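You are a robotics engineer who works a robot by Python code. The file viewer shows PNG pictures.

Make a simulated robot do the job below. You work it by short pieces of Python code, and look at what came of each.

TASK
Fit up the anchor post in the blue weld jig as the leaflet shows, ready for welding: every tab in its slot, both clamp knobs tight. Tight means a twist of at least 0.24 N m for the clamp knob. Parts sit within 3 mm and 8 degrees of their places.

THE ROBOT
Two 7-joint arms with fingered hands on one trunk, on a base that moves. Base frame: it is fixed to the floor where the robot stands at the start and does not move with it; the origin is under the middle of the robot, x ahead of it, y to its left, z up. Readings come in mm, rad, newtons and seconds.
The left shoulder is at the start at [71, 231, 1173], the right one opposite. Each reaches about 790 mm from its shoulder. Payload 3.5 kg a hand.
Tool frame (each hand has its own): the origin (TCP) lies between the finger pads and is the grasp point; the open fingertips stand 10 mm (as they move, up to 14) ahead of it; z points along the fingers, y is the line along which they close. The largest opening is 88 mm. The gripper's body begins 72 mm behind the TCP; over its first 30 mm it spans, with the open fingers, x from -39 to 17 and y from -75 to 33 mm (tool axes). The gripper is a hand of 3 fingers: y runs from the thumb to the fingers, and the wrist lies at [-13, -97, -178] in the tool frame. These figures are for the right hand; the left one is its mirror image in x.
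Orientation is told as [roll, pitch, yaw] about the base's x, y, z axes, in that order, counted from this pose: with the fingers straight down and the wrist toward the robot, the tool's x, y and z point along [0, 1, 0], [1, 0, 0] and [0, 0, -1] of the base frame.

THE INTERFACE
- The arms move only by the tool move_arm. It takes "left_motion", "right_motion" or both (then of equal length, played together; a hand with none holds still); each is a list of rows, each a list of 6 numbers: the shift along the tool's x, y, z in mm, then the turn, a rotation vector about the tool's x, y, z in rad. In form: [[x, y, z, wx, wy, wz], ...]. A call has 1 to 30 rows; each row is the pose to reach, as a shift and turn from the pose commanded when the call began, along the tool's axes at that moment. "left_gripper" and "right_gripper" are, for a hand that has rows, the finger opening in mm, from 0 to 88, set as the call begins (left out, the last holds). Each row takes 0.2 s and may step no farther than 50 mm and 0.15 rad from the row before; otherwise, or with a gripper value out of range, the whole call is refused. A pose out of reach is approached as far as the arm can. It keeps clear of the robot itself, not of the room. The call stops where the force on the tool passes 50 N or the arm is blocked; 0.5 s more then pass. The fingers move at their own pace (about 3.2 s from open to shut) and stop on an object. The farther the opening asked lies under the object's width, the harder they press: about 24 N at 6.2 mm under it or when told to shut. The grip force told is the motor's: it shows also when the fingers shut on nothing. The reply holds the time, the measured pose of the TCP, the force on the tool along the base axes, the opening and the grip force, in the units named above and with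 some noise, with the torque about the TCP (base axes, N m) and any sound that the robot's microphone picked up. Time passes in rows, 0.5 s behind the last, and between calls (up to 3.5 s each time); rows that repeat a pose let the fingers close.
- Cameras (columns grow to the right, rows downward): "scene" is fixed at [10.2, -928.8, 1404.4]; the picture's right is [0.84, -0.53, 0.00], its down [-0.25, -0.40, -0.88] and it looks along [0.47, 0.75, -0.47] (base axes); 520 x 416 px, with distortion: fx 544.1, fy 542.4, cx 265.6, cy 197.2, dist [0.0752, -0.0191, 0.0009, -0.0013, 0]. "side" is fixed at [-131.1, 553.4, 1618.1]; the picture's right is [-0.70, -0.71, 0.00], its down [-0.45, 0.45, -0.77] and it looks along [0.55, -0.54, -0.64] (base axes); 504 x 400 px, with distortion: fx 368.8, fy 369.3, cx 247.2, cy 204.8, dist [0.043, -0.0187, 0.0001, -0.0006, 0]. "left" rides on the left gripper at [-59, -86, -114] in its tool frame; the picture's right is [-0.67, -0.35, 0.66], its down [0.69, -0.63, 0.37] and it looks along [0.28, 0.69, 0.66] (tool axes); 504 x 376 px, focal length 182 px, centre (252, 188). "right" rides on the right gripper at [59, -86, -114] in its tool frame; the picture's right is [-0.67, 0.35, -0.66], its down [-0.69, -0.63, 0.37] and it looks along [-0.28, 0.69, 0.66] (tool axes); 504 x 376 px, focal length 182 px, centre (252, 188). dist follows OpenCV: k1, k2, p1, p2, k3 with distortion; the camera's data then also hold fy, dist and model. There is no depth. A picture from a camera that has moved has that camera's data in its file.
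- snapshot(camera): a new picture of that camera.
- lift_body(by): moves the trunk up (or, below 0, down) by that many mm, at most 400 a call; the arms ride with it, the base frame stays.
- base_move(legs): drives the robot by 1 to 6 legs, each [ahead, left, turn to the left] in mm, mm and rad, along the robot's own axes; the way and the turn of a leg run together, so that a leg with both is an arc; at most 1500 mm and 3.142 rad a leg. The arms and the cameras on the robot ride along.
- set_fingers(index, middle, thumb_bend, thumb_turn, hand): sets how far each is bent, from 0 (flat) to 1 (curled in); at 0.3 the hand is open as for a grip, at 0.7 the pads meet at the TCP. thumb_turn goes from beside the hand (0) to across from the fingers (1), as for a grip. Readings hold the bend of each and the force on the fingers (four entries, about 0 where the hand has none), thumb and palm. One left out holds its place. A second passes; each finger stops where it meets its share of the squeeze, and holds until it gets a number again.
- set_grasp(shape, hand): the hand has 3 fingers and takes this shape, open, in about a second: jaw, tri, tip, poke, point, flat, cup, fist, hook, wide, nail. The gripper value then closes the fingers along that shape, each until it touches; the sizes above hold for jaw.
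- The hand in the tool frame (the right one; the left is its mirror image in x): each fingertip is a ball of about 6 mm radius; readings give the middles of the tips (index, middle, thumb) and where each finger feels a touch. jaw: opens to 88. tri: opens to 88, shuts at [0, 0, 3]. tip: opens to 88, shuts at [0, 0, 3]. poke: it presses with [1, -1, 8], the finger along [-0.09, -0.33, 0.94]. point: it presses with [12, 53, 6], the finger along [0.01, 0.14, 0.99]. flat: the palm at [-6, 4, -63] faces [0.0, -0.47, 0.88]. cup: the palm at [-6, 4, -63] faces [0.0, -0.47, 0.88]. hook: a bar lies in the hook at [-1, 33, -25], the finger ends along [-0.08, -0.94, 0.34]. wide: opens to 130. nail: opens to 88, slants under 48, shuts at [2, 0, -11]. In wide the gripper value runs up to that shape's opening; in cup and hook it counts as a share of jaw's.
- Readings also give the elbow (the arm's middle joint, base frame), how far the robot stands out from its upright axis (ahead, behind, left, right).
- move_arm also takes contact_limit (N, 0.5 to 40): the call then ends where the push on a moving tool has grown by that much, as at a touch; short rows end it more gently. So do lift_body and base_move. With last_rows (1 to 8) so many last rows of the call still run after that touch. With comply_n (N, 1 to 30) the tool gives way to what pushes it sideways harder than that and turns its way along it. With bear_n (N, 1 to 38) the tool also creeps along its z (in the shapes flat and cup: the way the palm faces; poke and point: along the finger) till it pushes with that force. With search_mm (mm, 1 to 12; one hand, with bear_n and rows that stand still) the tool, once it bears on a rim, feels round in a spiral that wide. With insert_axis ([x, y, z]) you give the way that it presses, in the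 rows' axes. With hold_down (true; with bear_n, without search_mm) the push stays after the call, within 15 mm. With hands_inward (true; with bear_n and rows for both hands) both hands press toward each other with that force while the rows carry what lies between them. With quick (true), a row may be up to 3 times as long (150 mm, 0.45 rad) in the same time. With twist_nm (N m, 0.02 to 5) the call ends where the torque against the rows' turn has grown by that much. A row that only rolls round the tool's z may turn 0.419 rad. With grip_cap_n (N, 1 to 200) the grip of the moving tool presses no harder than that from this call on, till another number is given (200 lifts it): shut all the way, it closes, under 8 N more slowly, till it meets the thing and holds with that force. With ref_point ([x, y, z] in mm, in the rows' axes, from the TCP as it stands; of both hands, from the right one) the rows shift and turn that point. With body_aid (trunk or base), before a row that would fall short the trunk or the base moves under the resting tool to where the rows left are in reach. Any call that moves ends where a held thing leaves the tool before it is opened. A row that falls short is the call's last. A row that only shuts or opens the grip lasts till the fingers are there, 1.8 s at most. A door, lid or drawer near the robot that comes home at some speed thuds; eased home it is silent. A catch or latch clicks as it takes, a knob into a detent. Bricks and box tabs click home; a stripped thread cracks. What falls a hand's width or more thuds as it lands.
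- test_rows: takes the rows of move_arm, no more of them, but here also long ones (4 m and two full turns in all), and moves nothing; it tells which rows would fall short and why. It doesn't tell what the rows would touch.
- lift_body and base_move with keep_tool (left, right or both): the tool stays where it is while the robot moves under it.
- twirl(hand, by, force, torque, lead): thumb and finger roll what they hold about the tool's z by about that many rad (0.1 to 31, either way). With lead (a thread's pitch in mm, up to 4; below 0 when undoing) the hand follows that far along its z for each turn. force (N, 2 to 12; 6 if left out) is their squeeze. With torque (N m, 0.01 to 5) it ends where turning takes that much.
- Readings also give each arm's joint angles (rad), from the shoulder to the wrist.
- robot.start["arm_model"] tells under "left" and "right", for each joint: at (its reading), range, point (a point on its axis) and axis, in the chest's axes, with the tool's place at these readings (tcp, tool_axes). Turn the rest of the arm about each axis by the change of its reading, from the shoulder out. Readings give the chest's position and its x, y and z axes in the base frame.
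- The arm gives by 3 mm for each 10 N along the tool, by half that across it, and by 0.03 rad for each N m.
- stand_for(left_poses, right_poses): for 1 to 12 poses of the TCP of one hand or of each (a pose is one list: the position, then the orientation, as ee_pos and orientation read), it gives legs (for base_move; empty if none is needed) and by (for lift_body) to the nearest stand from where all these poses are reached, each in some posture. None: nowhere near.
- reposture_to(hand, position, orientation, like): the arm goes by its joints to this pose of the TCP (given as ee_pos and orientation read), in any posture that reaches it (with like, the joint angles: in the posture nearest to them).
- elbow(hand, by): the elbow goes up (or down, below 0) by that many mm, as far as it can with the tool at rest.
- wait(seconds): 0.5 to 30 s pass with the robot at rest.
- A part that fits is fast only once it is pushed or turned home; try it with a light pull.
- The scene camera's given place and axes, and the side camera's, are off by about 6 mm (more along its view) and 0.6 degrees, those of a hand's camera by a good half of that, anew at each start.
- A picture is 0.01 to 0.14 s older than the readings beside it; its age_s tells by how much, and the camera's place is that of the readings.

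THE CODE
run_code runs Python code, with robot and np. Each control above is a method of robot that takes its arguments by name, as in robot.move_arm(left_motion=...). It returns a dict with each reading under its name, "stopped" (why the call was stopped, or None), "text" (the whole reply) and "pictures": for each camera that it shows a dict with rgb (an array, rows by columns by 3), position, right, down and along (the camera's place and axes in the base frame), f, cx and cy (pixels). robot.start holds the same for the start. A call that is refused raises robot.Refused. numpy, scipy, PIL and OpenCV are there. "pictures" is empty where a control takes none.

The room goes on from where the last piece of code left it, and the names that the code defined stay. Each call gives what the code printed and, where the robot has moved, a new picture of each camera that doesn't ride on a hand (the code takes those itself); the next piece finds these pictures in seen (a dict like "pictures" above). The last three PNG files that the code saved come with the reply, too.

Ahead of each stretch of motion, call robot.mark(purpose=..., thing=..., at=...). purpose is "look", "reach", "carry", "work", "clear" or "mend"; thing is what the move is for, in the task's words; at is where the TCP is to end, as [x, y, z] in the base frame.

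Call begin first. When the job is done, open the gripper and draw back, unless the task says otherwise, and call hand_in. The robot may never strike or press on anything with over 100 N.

Request:
begin()

```text
The code runs in /workdir/runs/start0.
t: 0.0
left_ee_pos: [517.2, -16.4, 1186.5]
left_orientation: [0.003, 0.001, 0.0]
left_force: [0.0, -0.1, -0.2]
left_torque: [0.07, -0.03, 0.0]
left_opening: 87.5
left_grasp_force: 0.1
left_shape: jaw
left_bend: [0.3, 0.3, 0.3, 0.97]
left_finger forces: [0.0, 0.0, 0.0, 0.1, 0.0, 0.1]
left_fingertips: [[-4.9, 49.3, 2.3], [9.3, 49.7, 3.6], [0.6, -50.0, 0.5]]
left_joint angles: [2.157, 0.7, -1.34, 1.553, 2.035, -1.838, 1.916]
left_elbow: [333.2, 270.6, 1324.0]
right_ee_pos: [320.7, -403.3, 1106.5]
right_orientation: [0.002, 0.001, 0.001]
right_force: [0.2, 0.1, 0.2]
right_torque: [-0.01, -0.02, -0.04]
right_opening: 87.7
right_grasp_force: 0.0
right_shape: jaw
right_bend: [0.3, 0.3, 0.3, 0.97]
right_finger forces: [0.0, 0.0, 0.0, 0.0, 0.0, 0.0]
right_fingertips: [[4.6, 49.3, 2.0], [-9.3, 50.6, 2.8], [-0.7, -50.0, 0.8]]
right_joint angles: [-0.628, 1.461, 1.295, 2.325, 2.15, -1.714, 1.073]
right_elbow: [-6.9, -537.7, 1164.8]
trunk travel left (down, up): [-227.0, 227.0]
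robot x, y, heading: [2.3, 1.5, 0.001]
stands out: [581.0, 230.0, 324.0, 608.0]
chest position: [13.4, -0.2, 1150.0]
chest axes: [[0.9903, 0.0002, -0.139], [0.0, 1.0, 0.0015], [0.139, -0.0015, 0.9903]]
at 0 s; pictures: scene, side
```

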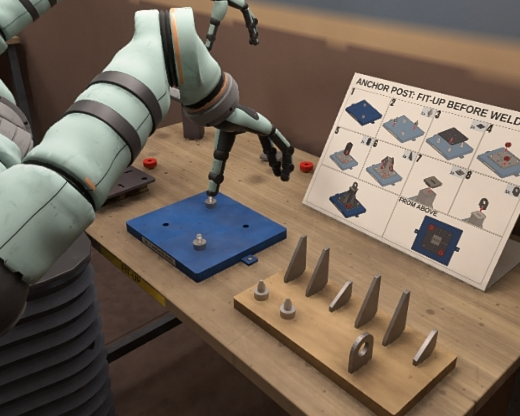

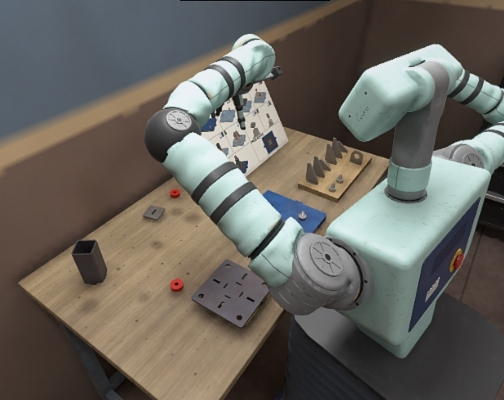

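```python
import numpy as np, cv2, os
from PIL import Image
print(robot.start.keys())
print(robot.start['arm_model'])
print(os.listdir('.'))
P={}
for c in ['scene','side','left','right']:
    r=robot.snapshot(camera=c)
    P[c]=r['pictures'][c]
    print(c,{k:v for k,v in P[c].items() if k!='rgb'})
def save(img,name,s=2,box=None):
    if isinstance(img,dict): img=img['rgb']
    if box is not None:
        x0,y0,x1,y1=box; img=img[y0:y1,x0:x1]
    im=cv2.resize(np.ascontiguousarray(img),None,fx=s,fy=s,interpolation=cv2.INTER_CUBIC)
    Image.fromarray(im).save(name)
save(P['scene'],'a.png',5,(290,60,520,300))
save(P['left'],'b.png',2)
save(P['right'],'c.png',2)
```

```text
dict_keys(['stopped', 'text', 't', 'left_ee_pos', 'left_orientation', 'left_force', 'left_torque', 'left_opening', 'left_grasp_force', 'left_shape', 'left_bend', 'left_finger forces', 'left_fingertips', 'left_joint angles', 'left_elbow', 'right_ee_pos', 'right_orientation', 'right_force', 'right_torque', 'right_opening', 'right_grasp_force', 'right_shape', 'right_bend', 'right_finger forces', 'right_fingertips', 'right_joint angles', 'right_elbow', 'trunk travel left (down, up)', 'robot x, y, heading', 'stands out', 'chest position', 'chest axes', 'pictures', 'arm_model'])
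{'left': {'at': [2.1567, 0.69935, -1.33971, 1.55387, 2.03505, -1.83748, 1.91602], 'range': [[-1.15192, 2.96706], [-0.40143, 2.56563], [-2.56563, 2.56563], [0.03491, 2.51327], [-2.86234, 2.86234], [-2.86234, 2.86234], [-3.00197, 3.00197]], 'point': [[37.3, 174.8, 0.7], [53.9, 233.1, 30.2], [123.1, 253.1, 84.6], [290.1, 271.7, 215.2], [330.5, 189.7, 244.4], [369.6, 0.9, 269.5], [408.5, 0.9, 230.6]], 'axis': [[0.0005, -0.9558, -0.2941], [-0.5548, -0.2449, 0.7951], [-0.7664, -0.2216, -0.603], [0.6142, 0.0222, -0.7888], [-0.2011, 0.971, -0.1293], [-0.9296, 0.2928, -0.224], [-0.7078, 0.0017, 0.7064]], 'slides': [False, False, False, False, False, False, False], 'tcp': [490.4, -12.1, 107.0], 'tool_axes': [[0.0002, 1.0, -0.0021], [0.9901, 0.0001, 0.1401], [0.1401, -0.0021, -0.9901]]}, 'right': {'at': [-0.62797, 1.45997, 1.29469, 2.3253, 2.15059, -1.71322, 1.07268], 'range': [[-1.15192, 2.96706], [-0.40143, 2.56563], [-2.56563, 2.56563], [0.03491, 2.51327], [-2.86234, 2.86234], [-2.86234, 2.86234], [-3.00197, 3.00197]], 'point': [[37.3, -171.2, 1.2], [25.5, -237.5, 4.9], [4.3, -325.3, 1.6], [-23.9, -535.9, 12.4], [49.6, -512.9, 69.7], [185.3, -412.3, 165.8], [224.2, -412.4, 127.0]], 'axis': [[-0.0009, -0.9549, 0.297], [-0.8104, 0.1746, 0.5592], [-0.2347, -0.9714, -0.0368], [-0.6334, 0.1241, 0.7638], [0.698, 0.5177, 0.4947], [0.8916, -0.4131, 0.1854], [0.7075, -0.0009, -0.7067]], 'slides': [False, False, False, False, False, False, False], 'tcp': [306.1, -399.8, 3.3], 'tool_axes': [[-0.0003, 1.0, -0.0016], [0.9902, 0.0005, 0.1397], [0.1397, -0.0015, -0.9902]]}}
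['now.json', '.link', '.new', '.mark', '.shown', 'printed.txt', 'pics']
scene {'position': array([  10.2, -928.8, 1404.4]), 'right': array([ 0.8449, -0.5349,  0.    ]), 'down': array([-0.2502, -0.3952, -0.8839]), 'along': array([ 0.4727,  0.7468, -0.4677]), 'f': 544.1, 'cx': 265.6, 'cy': 197.2, 'fy': 542.4, 'dist': array([ 0.0752, -0.0191,  0.0009, -0.0013,  0.    ]), 'model': 'radial', 'age_s': 0.024}
side {'position': array([-131.1,  553.4, 1618.1]), 'right': array([-0.7049, -0.7093,  0.    ]), 'down': array([-0.4523,  0.4496, -0.7703]), 'along': array([ 0.5463, -0.543 , -0.6377]), 'f': 368.8, 'cx': 247.2, 'cy': 204.8, 'fy': 369.3, 'dist': array([ 0.043 , -0.0187,  0.0001, -0.0006,  0.    ]), 'model': 'radial', 'age_s': 0.022}
left {'position': array([ 431.1,  -75.3, 1299.8]), 'right': array([-0.3496, -0.6692, -0.6558]), 'down': array([-0.6302,  0.6859, -0.3639]), 'along': array([ 0.6934,  0.286 , -0.6615]), 'f': 182.0, 'cx': 252.0, 'cy': 188.0, 'age_s': 0.03}
right {'position': array([ 233.2, -344.4, 1222. ]), 'right': array([ 0.3484, -0.6705,  0.655 ]), 'down': array([-0.6296, -0.6851, -0.3664]), 'along': array([ 0.6944, -0.2848, -0.6609]), 'f': 182.0, 'cx': 252.0, 'cy': 188.0, 'age_s': 0.033}
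at 0 s; pictures: a.png, b.png, c.png
```

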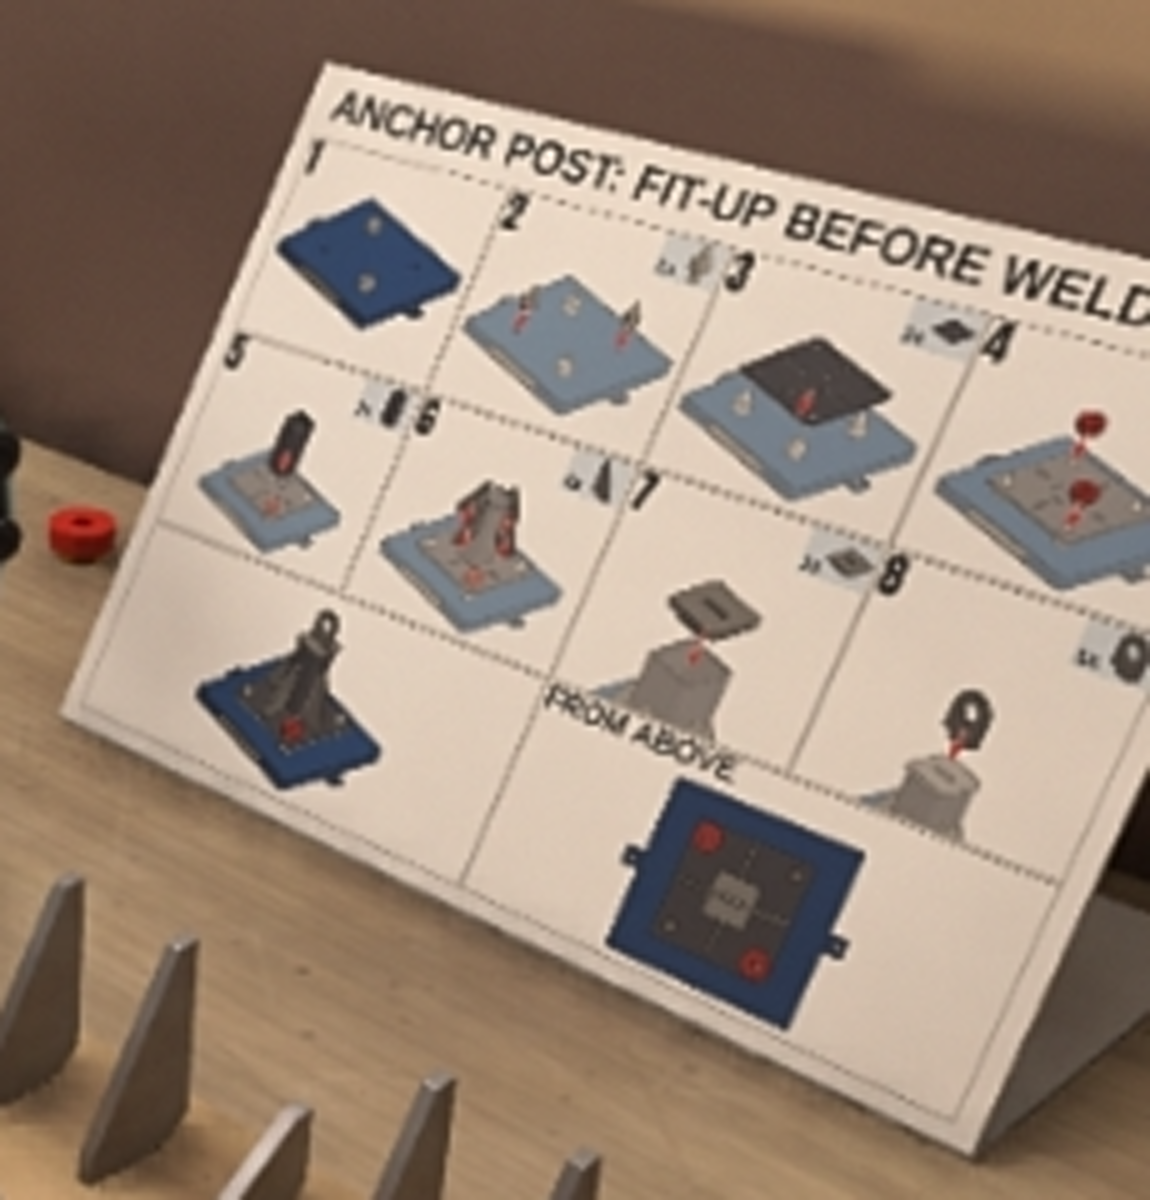

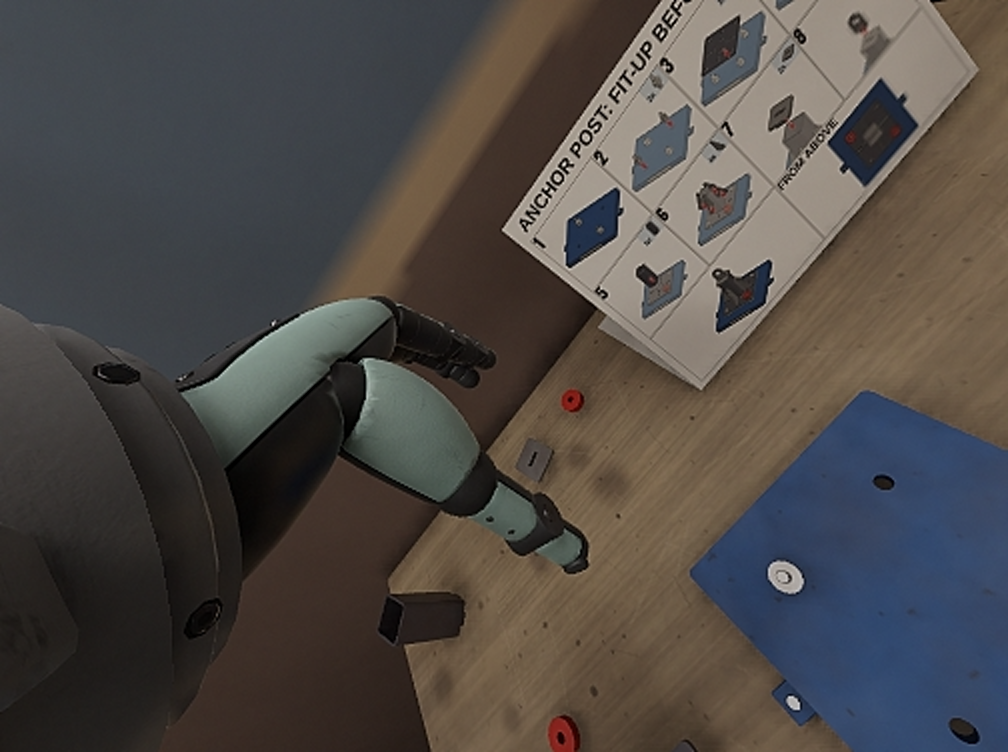

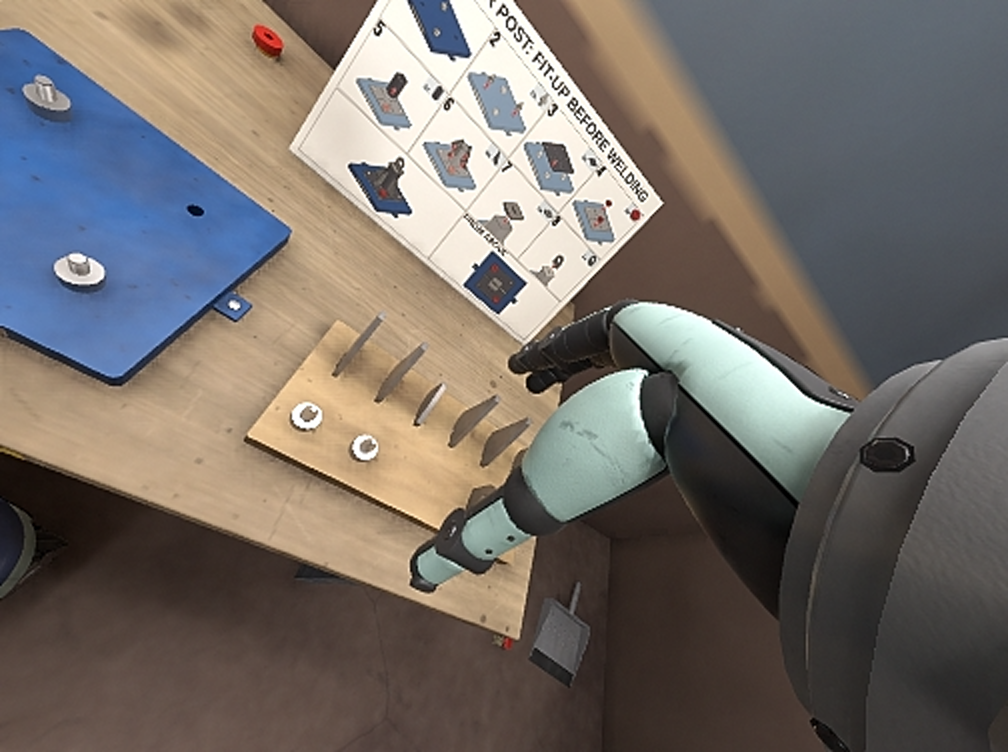

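```python
def snap(c,n=6):
    acc=None
    for i in range(n):
        r=robot.snapshot(camera=c); p=r['pictures'][c]
        acc=p['rgb'].astype(float) if acc is None else acc+p['rgb']
    p=dict(p); p['rgb']=np.clip(acc/n+0.5,0,255).astype(np.uint8); return p
P0={c:snap(c,8) for c in ['scene','side','left','right']}
save(P0['scene'],'a.png',5,(220,220,470,416))
save(P0['scene'],'b.png',5,(90,130,320,300))
save(P0['side'],'c.png',5,(60,170,290,340))
print(robot.snapshot(camera='scene')['text'])
```

```text
taken
at 0 s; pictures: a.png, b.png, c.png
```

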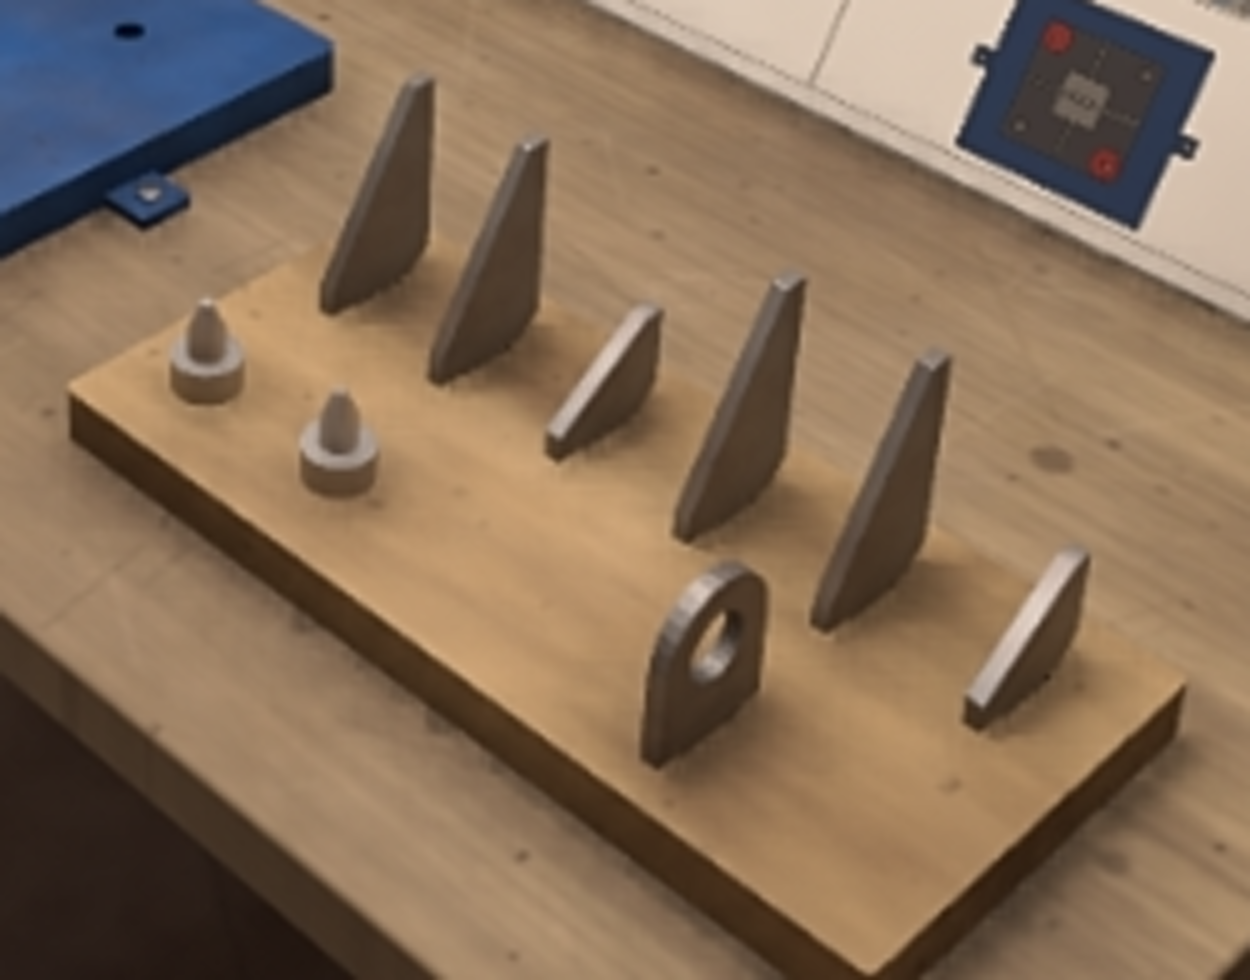

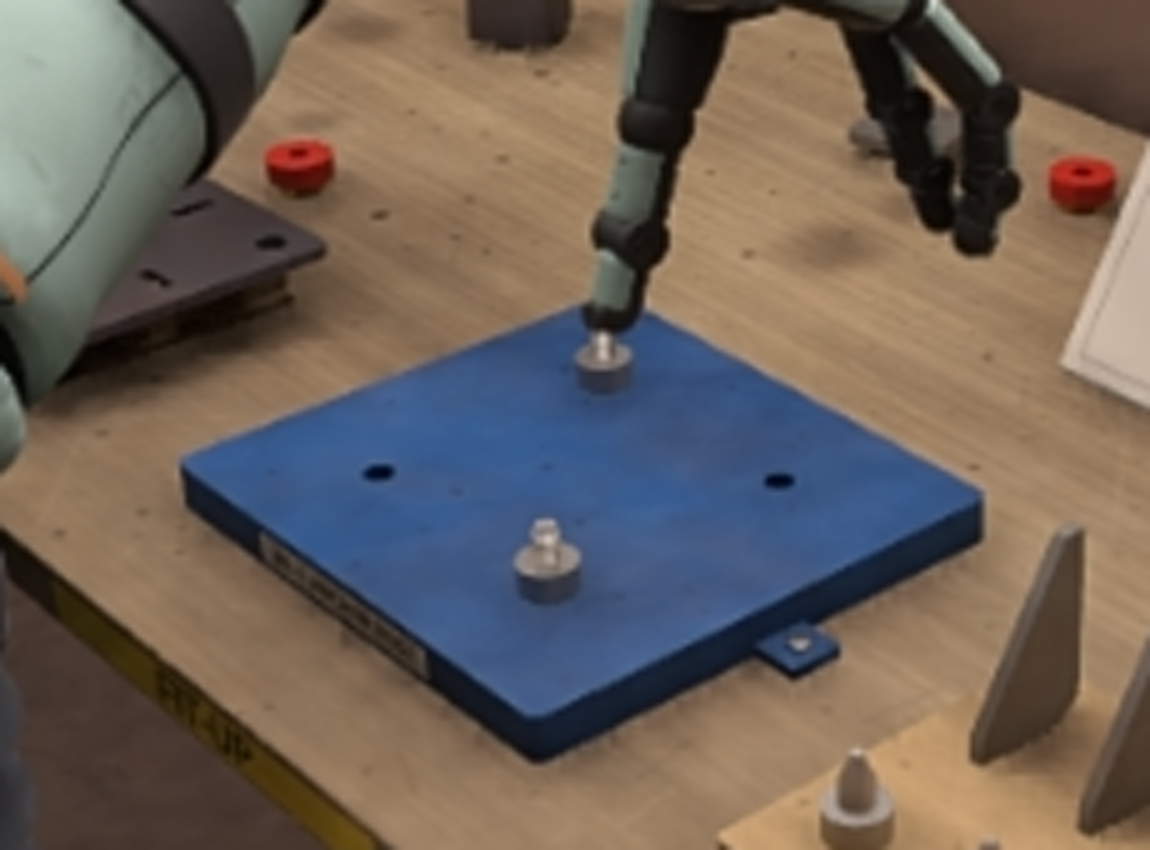

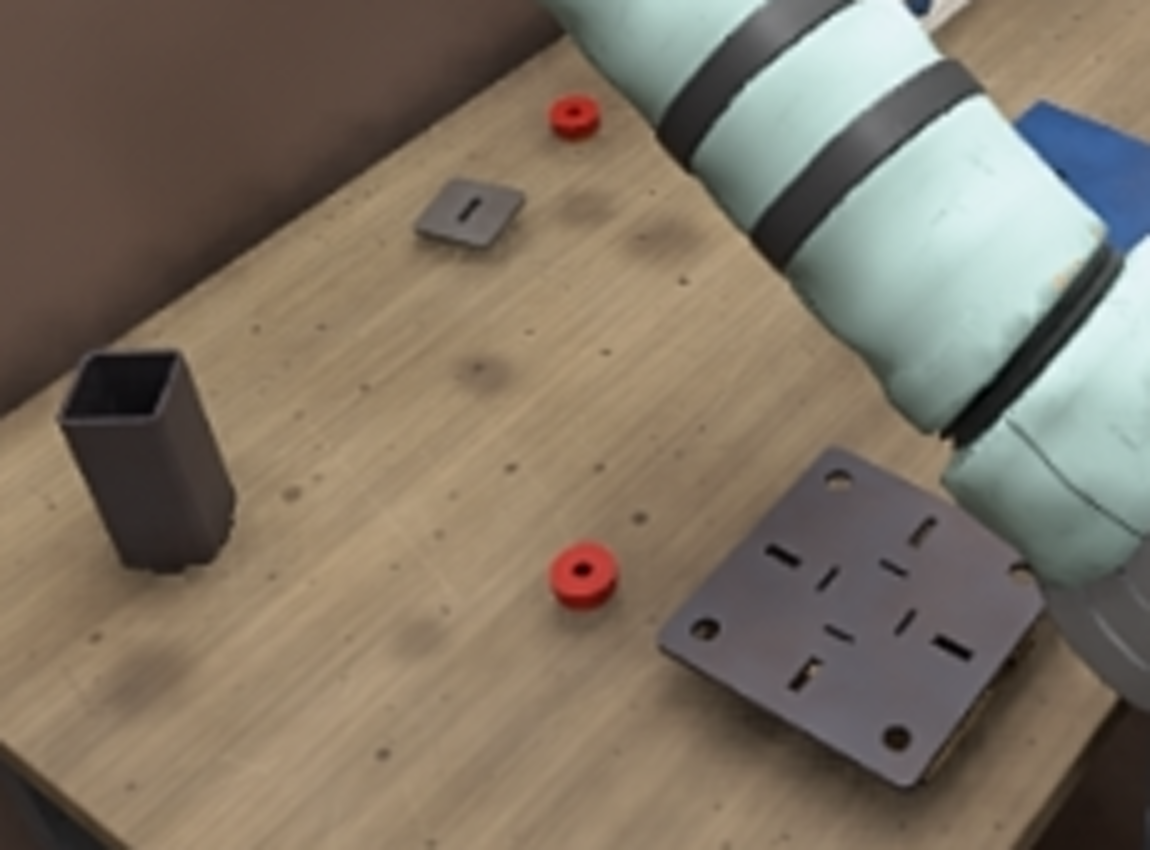

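```python
save(P0['side'],'a.png',8,(250,125,400,250))
save(P0['right'],'b.png',4,(0,0,290,290))
save(P0['left'],'c.png',4,(180,150,504,376))
```

```text
at 0 s; pictures: a.png, b.png, c.png
```

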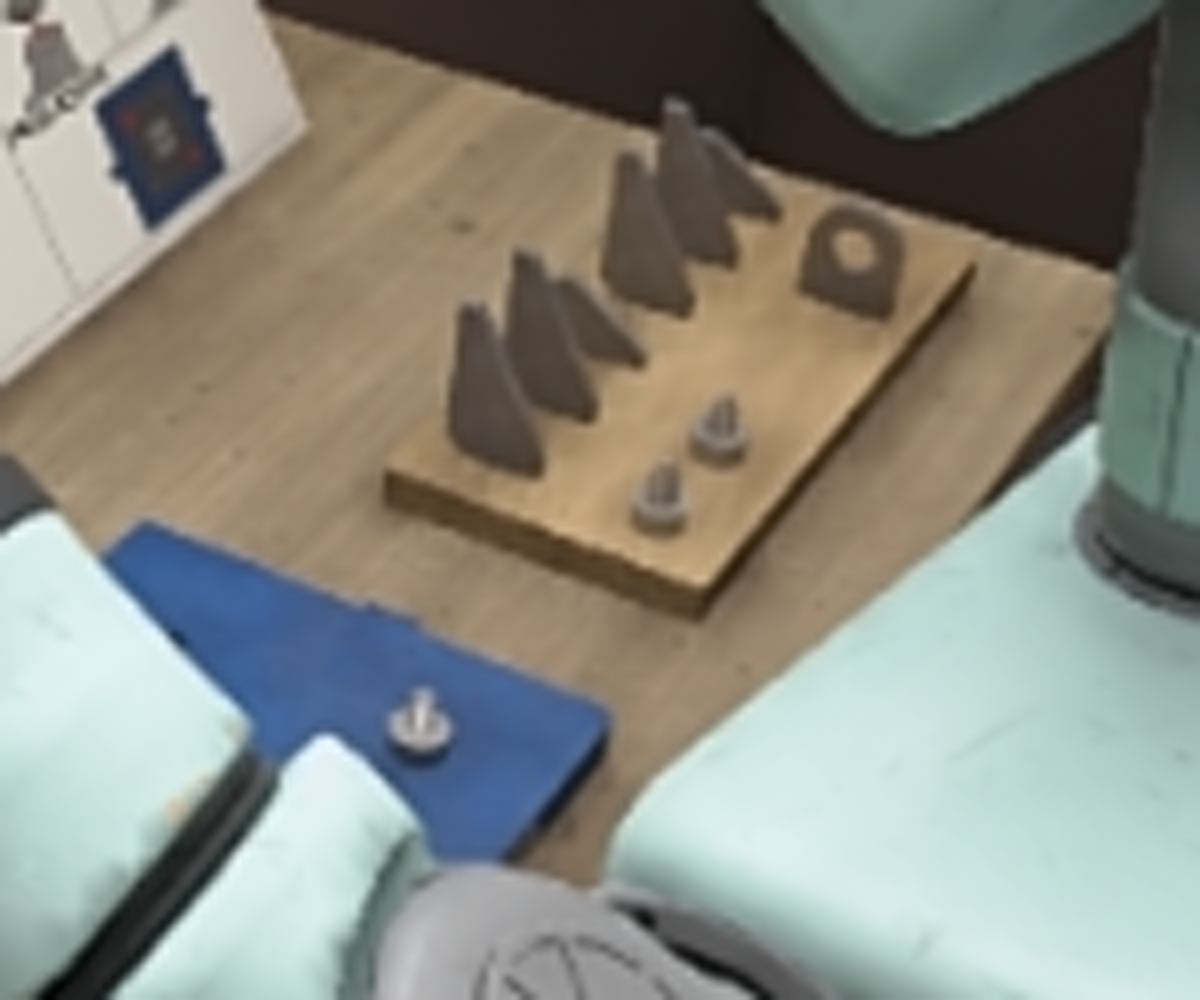

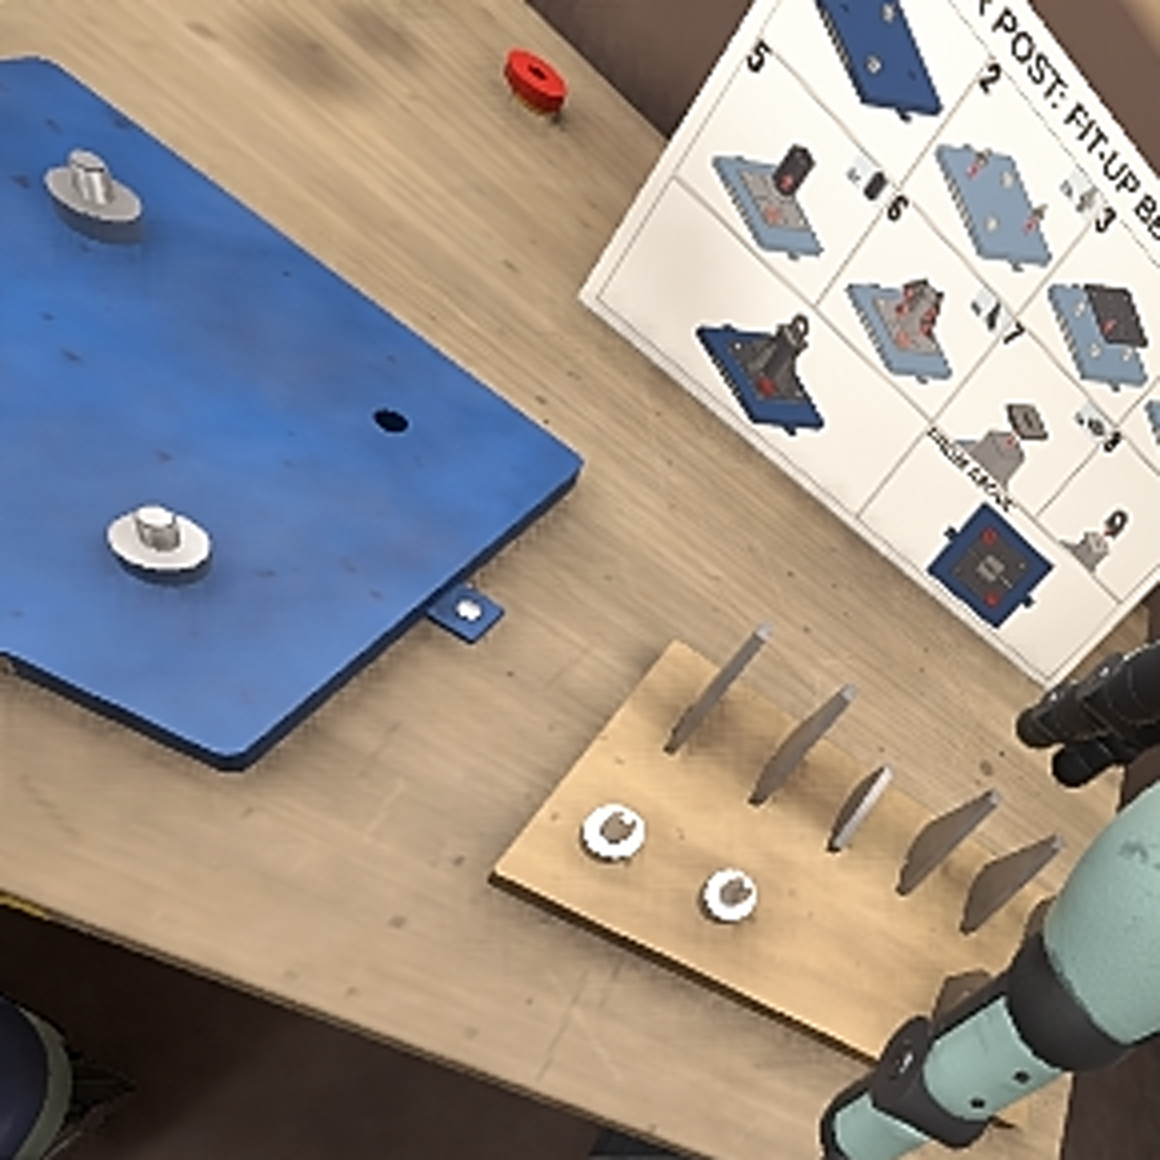

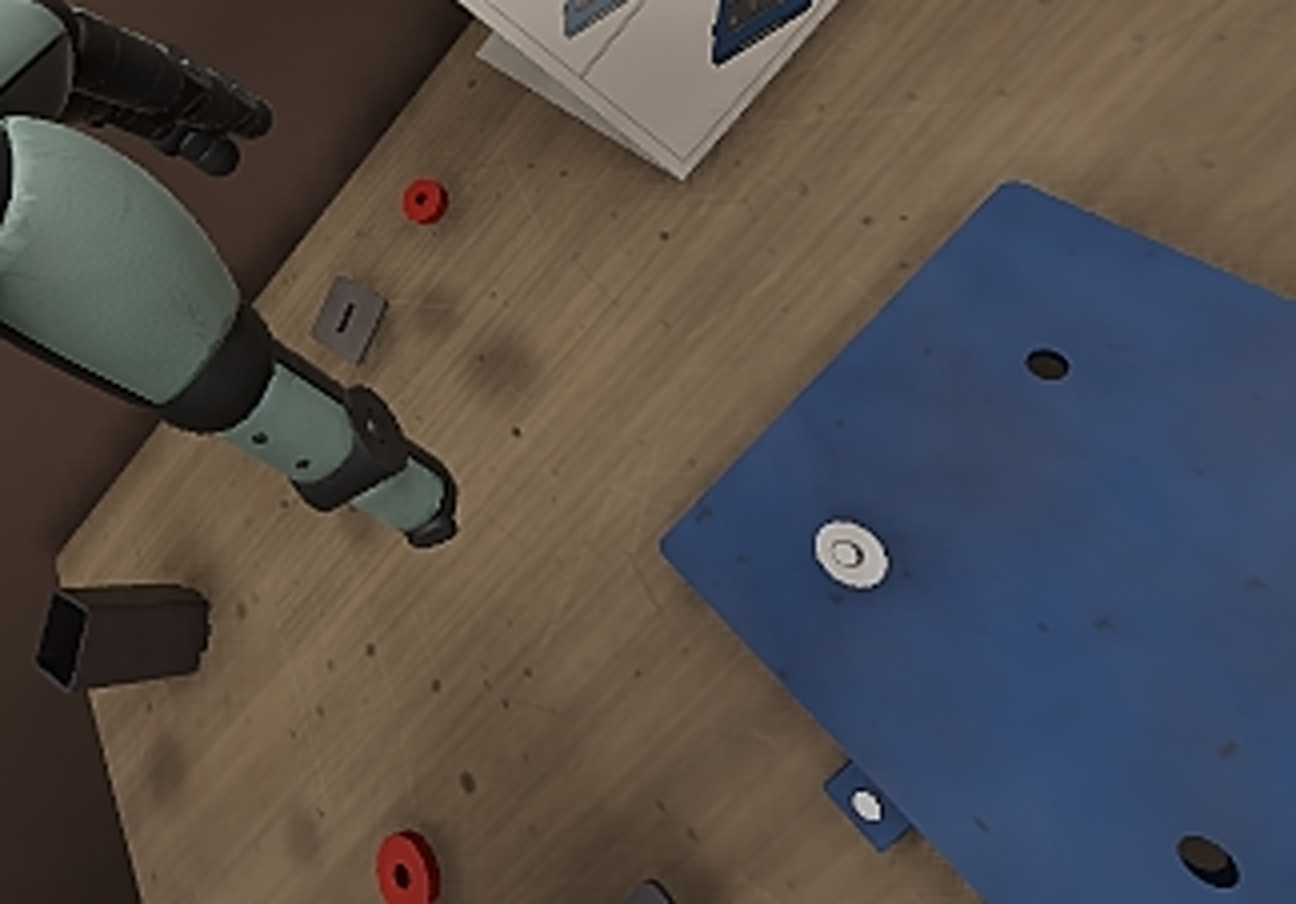

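```python
from scipy.spatial.transform import Rotation as Rot
from scipy.optimize import least_squares
np.set_printoptions(precision=2,suppress=True,linewidth=160)
R0=np.array([[0,1,0],[1,0,0],[0,0,-1.]]).T
def ori2R(o): return Rot.from_euler('xyz',o).as_matrix()@R0
def R2ori(R): return Rot.from_matrix(R@R0.T).as_euler('xyz')
def camR(p):
    M=np.array([p['right'],p['down'],p['along']]).T
    u,s,vt=np.linalg.svd(M); return u@vt
CAL={c:np.zeros(6) for c in ['scene','side','left','right']}
def cam(p,cal=None):
    d=(cal or CAL)[p['name']]
    R=camR(p); t=np.array(p['position'])+R@d[:3]
    R=R@Rot.from_rotvec(d[3:]).as_matrix()
    if 'adj' in p:
        t=t+p['adj'][:3]; R=Rot.from_rotvec(p['adj'][3:]).as_matrix()@R
    return R,t
def proj(p,X,cal=None):
    R,t=cam(p,cal); X=np.asarray(X,float)
    q=(X-t)@R; x=q[...,0]/q[...,2]; y=q[...,1]/q[...,2]
    if 'dist' in p:
        k1,k2,p1,p2,k3=p['dist']; r2=x*x+y*y; f=1+k1*r2+k2*r2*r2+k3*r2**3
        x,y=x*f+2*p1*x*y+p2*(r2+2*x*x), y*f+p1*(r2+2*y*y)+2*p2*x*y
    return np.stack([p['f']*x+p['cx'],p.get('fy',p['f'])*y+p['cy']],-1)
def ray(p,uv,cal=None):
    R,t=cam(p,cal)
    x=(uv[0]-p['cx'])/p['f']; y=(uv[1]-p['cy'])/p.get('fy',p['f'])
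    if 'dist' in p:
        x,y=cv2.undistortPoints(np.array([[[x,y]]],float),np.eye(3),np.array(p['dist']))[0,0]
    d=R@np.array([x,y,1.]); return t,d/np.linalg.norm(d)
def onz(p,uv,z):
    t,d=ray(p,uv); return t+d*(z-t[2])/d[2]
def tri(obs):
    A=np.zeros((3,3));b=np.zeros(3)
    for p,uv in obs:
        t,d=ray(p,uv); M=np.eye(3)-np.outer(d,d); A+=M;b+=M@t
    X=np.linalg.solve(A,b)
    r=least_squares(lambda X:np.concatenate([proj(p,X)-uv for p,uv in obs]),X)
    return r.x,r.fun
for c in P0: P0[c]['name']=c
_snap=snap
def snap(c,n=6):
    p=_snap(c,n); p['name']=c; return p
OBS=[]
def add(p,org,s,d,sig=0.5):
    for k,uv in d.items(): OBS.append((p,k,np.array(org)+np.array(uv)/s,sig))
add(P0['scene'],(90,130),5,dict(hA=(379,472),hB=(779,481),s1=(545,526),k1=(299,152),k2=(1082,171),earR=(799,642),lfL=(1062,365)))
add(P0['scene'],(290,60),5,dict(lfR=(975,1158),lfTL=(327,62)))
add(P0['scene'],(220,220),5,dict(p1=(206,301),p2=(339,391),g1=(422,77),g2=(535,143),g3=(790,277),g4=(935,355),rNL=(68,387),rNR=(870,972)))
add(P0['side'],(250,125),8,dict(p1=(667,462),p2=(728,394),g1=(472,303),g2=(526,251),g3=(628,150),g4=(676,100),rFL=(385,470),rNL=(703,590),rNR=(977,258),s1=(425,695),lfR=(306,127)))
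add(P0['side'],(60,170),5,dict(k1=(582,569),k2=(573,111),cap=(470,209)))
add(P0['right'],(0,0),4,dict(hB=(390,421),s1=(154,516),s2=(86,160),k2=(537,72),earR=(469,608),p1=(627,822),p2=(744,884),g1=(763,630),g2=(847,691),g3=(993,797),g4=(1057,842),rNL=(492,871),rFL=(675,640),lfL=(580,297),lfR=(1048,688)))
add(P0['left'],(180,150),4,dict(hB=(1047,364),hA=(1208,862),s2=(845,553),k2=(420,198),k1=(401,875),cap=(346,318),lfL=(683,180)))
add(P0['left'],(0,0),2,dict(lfTL=(502,231)))
def BA(verbose=True,extra=None):
    global PT
    names=sorted({k for _,k,_,_ in OBS if sum(1 for o in OBS if o[1]==k)>1})
    X0=[tri([(p,uv) for p,k,uv,_ in OBS if k==n])[0] for n in names]
    cs=list(CAL)
    sg={'scene':[4,4,6]+[0.007]*3,'side':[4,4,6]+[0.007]*3,'left':[2,2,3]+[0.004]*3,'right':[2,2,3]+[0.004]*3}
    def f(x):
        cal={c:x[6*i:6*i+6] for i,c in enumerate(cs)}
        X=dict(zip(names,x[24:].reshape(-1,3)))
        r=[(proj(p,X[k],cal)-uv)/s for p,k,uv,s in OBS if k in X]
        r+=[cal[c]/sg[c] for c in cs]
        if extra: r+=extra(cal,X)
        return np.concatenate(r)
    x0=np.concatenate([CAL[c] for c in cs]+X0)
    r=least_squares(f,x0,x_scale='jac',loss='soft_l1',f_scale=2)
    for i,c in enumerate(cs): CAL[c]=r.x[6*i:6*i+6]
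    PT=dict(zip(names,r.x[24:].reshape(-1,3)))
    sd=np.sqrt(np.diag(np.linalg.inv(r.jac.T@r.jac)))
    if verbose:
        for i,c in enumerate(cs): print(c,CAL[c][:3],CAL[c][3:]*1000,'sd',sd[6*i:6*i+3],sd[6*i+3:6*i+6]*1000)
        for i,n in enumerate(names): print(n,PT[n],sd[24+3*i:27+3*i],[round(float(np.linalg.norm(proj(p,PT[n])-uv)),1) for p,k,uv,_ in OBS if k==n])
BA()
```

```text
scene [-0.63 -0.91 -8.21] [ 2.69  5.77 -7.61] sd [2.95 2.97 4.96] [2.93 2.88 3.9 ]
side [-1.24 -1.23  1.31] [ 1.14 -7.82  2.47] sd [3.51 3.52 5.05] [3.11 3.16 3.33]
left [ 0.8   1.42 -2.2 ] [-1.28  2.22 -0.08] sd [1.81 1.81 2.48] [3.37 3.54 3.1 ]
right [ 0.24 -1.22  3.49] [-0.78 -1.7   1.02] sd [1.7  1.76 2.33] [3.07 3.27 2.76]
cap [718.74 141.42 854.18] [4.1  2.91 4.32] [0.0, 0.0]
earR [ 429.97 -223.94  848.  ] [2.69 2.34 3.65] [0.3, 0.3]
g1 [ 473.58 -325.1   935.75] [2.56 2.03 2.94] [0.3, 0.0, 0.3]
g2 [ 482.87 -373.86  934.44] [2.62 2.1  2.99] [0.1, 0.2, 0.2]
g3 [ 500.08 -471.92  936.35] [2.75 2.36 3.08] [0.0, 0.2, 0.2]
g4 [ 508.69 -521.22  937.32] [2.83 2.53 3.13] [0.2, 0.5, 0.1]
hA [340.75 -49.95 859.87] [2.36 2.12 3.2 ] [0.2, 0.1]
hB [ 471.12 -139.92  860.38] [2.5  2.01 3.14] [0.2, 0.2, 0.2]
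k1 [432.56 262.66 858.32] [2.7  3.04 3.42] [0.2, 0.1, 0.1]
k2 [749.03  38.28 860.36] [3.79 2.58 3.62] [0.2, 0.1, 0.1, 0.3]
lfL [638.45 -98.63 846.63] [3.25 2.27 3.57] [0.2, 0.4, 0.3]
lfR [ 715.65 -509.25  846.46] [4.03 2.85 3.95] [0.3, 0.2, 0.8]
lfTL [ 783.7   -69.48 1106.85] [4.38 2.35 2.84] [0.1, 0.1]
p1 [ 378.74 -343.56  893.25] [2.31 2.05 3.08] [0.3, 0.6, 0.5]
p2 [ 390.24 -400.81  892.12] [2.34 2.12 3.12] [0.1, 0.1, 0.1]
rFL [ 487.53 -293.62  859.31] [3.01 2.15 3.83] [0.4, 0.2]
rNL [ 341.1  -320.27  859.77] [2.24 2.03 3.2 ] [0.3, 0.2, 0.2]
rNR [ 397.05 -621.25  860.36] [2.83 2.91 4.06] [0.2, 0.5]
s1 [ 360.57 -160.27  886.94] [2.23 2.08 2.97] [0.3, 0.2, 0.2]
s2 [451.14 -29.52 885.77] [2.44 2.18 3.29] [0.1, 0.2]
at 0 s; pictures: none, as the robot has not moved
```

```python
def ortho(p,c,half,z,res=0.25,grid=10,yaw=0,name=None,marks=(),gain=1.0):
    # picture: up = +x, left = +y (turned by yaw)
    n=int(2*half/res)
    a=(np.arange(n)+0.5)*res-half
    V,U=np.meshgrid(a,a,indexing='ij')
    ex=np.array([np.cos(yaw),np.sin(yaw),0]); ey=np.array([-np.sin(yaw),np.cos(yaw),0])
    X=np.array([c[0],c[1],z])-V[...,None]*ex-U[...,None]*ey
    uv=proj(p,X)-0.5
    im=cv2.remap(p['rgb'],uv[...,0].astype(np.float32),uv[...,1].astype(np.float32),cv2.INTER_CUBIC)
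    im=np.clip(im.astype(float)*gain,0,255).astype(np.uint8)
    if grid:
        ov=im.copy()
        for g in np.arange(-(half//grid)*grid,half+1,grid):
            k=int((g+half)/res)
            col=(255,255,0) if g==0 else (0,255,0)
            cv2.line(ov,(k,0),(k,n),col,1); cv2.line(ov,(0,k),(n,k),col,1)
        im=cv2.addWeighted(ov,0.3,im,0.7,0)
        for g in np.arange(-(half//grid)*grid,half+1,grid):
            k=int((g+half)/res)
            cv2.putText(im,'%d'%(-g),(k+2,12),0,0.4,(255,255,255),1); cv2.putText(im,'%d'%(-g),(2,k-2),0,0.4,(255,255,255),1)
    for m in marks:
        d=np.array([m[0]-c[0],m[1]-c[1],0]); u=(half-d@ey)/res; v=(half-d@ex)/res
        if len(m)>2: cv2.circle(im,(int(u*16),int(v*16)),int(m[2]/res*16),(255,0,255),1,cv2.LINE_AA,4)
        else: cv2.drawMarker(im,(int(u),int(v)),(255,0,255),0,10)
    if name: Image.fromarray(im).save(name)
    return im
S=P0['side']
for nm,uv in dict(h1=(838,479),h2=(705,629),h3=(896,738),h4=(1023,573)).items():
    print(nm,[onz(S,np.array([60,170])+np.array(uv)/5,z) for z in (860,870)])
print(tri([(S,np.array([60,170])+np.array((838,479))/5),(P0['scene'],np.array([90,130])+np.array((271,243))/5)]))
print(tri([(S,np.array([60,170])+np.array((783,556))/5),(P0['scene'],np.array([90,130])+np.array((191,208))/5)]))
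print(tri([(S,np.array([60,170])+np.array((923,532))/5),(P0['scene'],np.array([90,130])+np.array((156,279))/5)]))
L=P0['left']
for a,b in [((180,350),(88,612)),((160,421),(72,690)),((60,420),(37,657)),((86,352),(55,590))]:
    print(tri([(S,np.array([60,170])+np.array(a)/5),(L,np.array([180,150])+np.array(b)/4)]))
for a,b in [((683,281),(516,432)),((640,518),(467,781)),((511,468),(370,650)),((599,467),(436,686))]:
    print('table',tri([(S,np.array([60,170])+np.array(a)/5),(L,np.array([180,150])+np.array(b)/4)]))
ortho(S,(520,200),300,845,res=0.6,grid=50,name='a.png')
ortho(P0['scene'],(480,-350),350,845,res=0.7,grid=50,name='b.png');
```

```text
h1 [array([382.76, 130.22, 860.  ]), array([376.01, 135.79, 870.  ])]
h2 [array([357.45, 242.16, 860.  ]), array([351.03, 246.26, 870.  ])]
h3 [array([245.77, 217.54, 860.  ]), array([240.83, 221.96, 870.  ])]
h4 [array([269.56, 105.36, 860.  ]), array([264.3 , 111.27, 870.  ])]
(array([372.07, 138.64, 874.79]), array([ 0.13,  0.18,  0.13, -0.13]))
(array([354.57, 192.27, 874.7 ]), array([ 0.06,  0.07,  0.06, -0.06]))
(array([316.4 , 130.96, 874.02]), array([-0.04, -0.05, -0.04,  0.04]))
(array([616.45, 360.44, 955.72]), array([-0.02, -0.02,  0.03,  0.02]))
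(array([582.45, 389.59, 952.83]), array([-0.3 , -0.31,  0.4 ,  0.23]))
(array([616.58, 423.2 , 952.84]), array([-0.14, -0.16,  0.21,  0.13]))
(array([647.55, 394.11, 955.16]), array([ 0.24,  0.3 , -0.38, -0.23]))
table (array([583.11,  79.33, 840.01]), array([-0.05, -0.03,  0.04,  0.02]))
table (array([452.59, 212.99, 839.32]), array([-0.17, -0.07,  0.13,  0.04]))
table (array([531.35, 241.73, 839.5 ]), array([-0.07, -0.04,  0.06,  0.03]))
table (array([496.63, 206.96, 839.92]), array([ 0.03,  0.01, -0.02, -0.01]))
at 0 s; pictures: a.png, b.png
```

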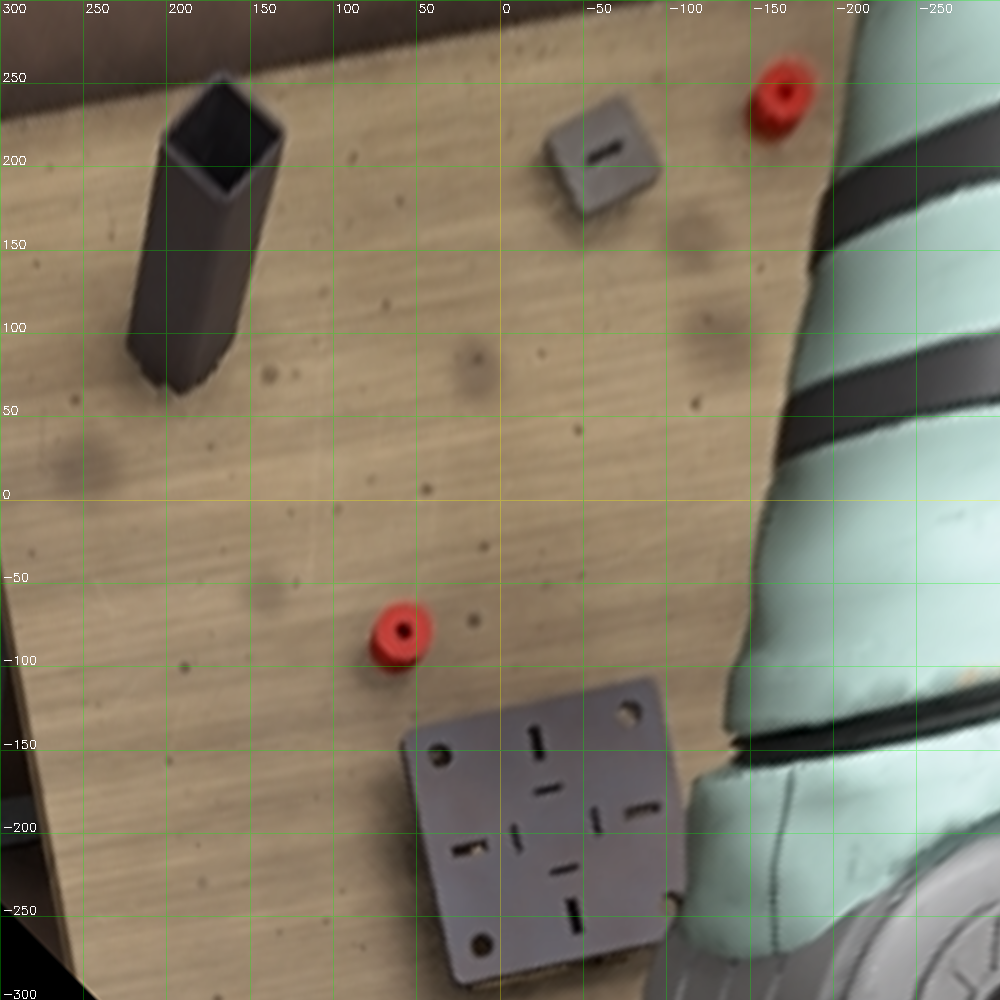

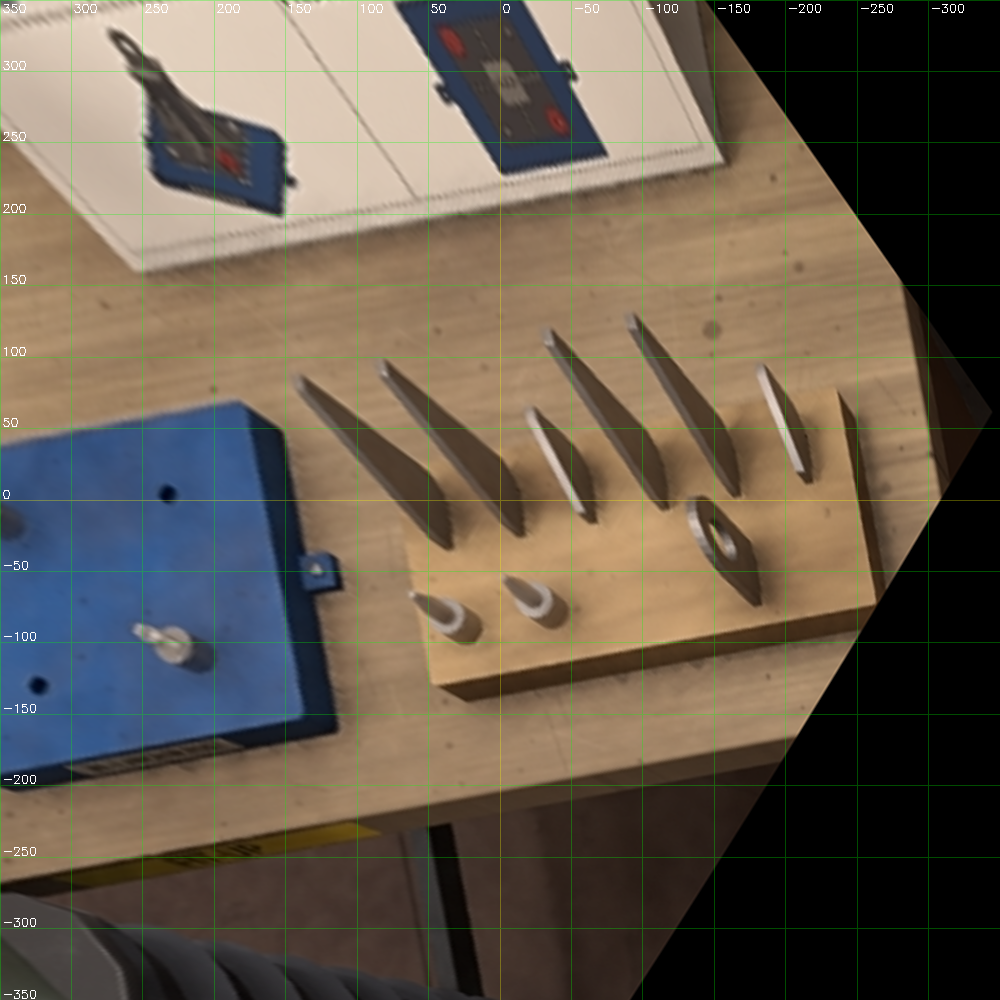

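```python
def plane_view(p,O,ex,ey,w,h,res,gain=1):
    U,V=np.meshgrid((np.arange(int(w/res))+.5)*res,(np.arange(int(h/res))+.5)*res)
    X=O+U[...,None]*ex+V[...,None]*ey
    uv=proj(p,X)-0.5
    im=cv2.remap(p['rgb'],uv[...,0].astype(np.float32),uv[...,1].astype(np.float32),cv2.INTER_LANCZOS4)
    return np.clip(im*float(gain),0,255).astype(np.uint8)
ex=PT['lfR']-PT['lfL']; w=np.linalg.norm(ex); ex/=w
ey=PT['lfL']-PT['lfTL']; h=np.linalg.norm(ey); ey/=h
Image.fromarray(plane_view(P0['scene'],PT['lfTL'],ex,ey,w,h,0.3)).save('a.png')
Image.fromarray(plane_view(P0['left'],PT['lfTL'],ex,ey,w,h,0.3,1.6)).save('b.png')
ortho(S,(305,181),100,874.5,res=0.2,grid=10,yaw=np.radians(12.3),name='c.png');
```

```text
at 0 s; pictures: a.png, b.png, c.png
```

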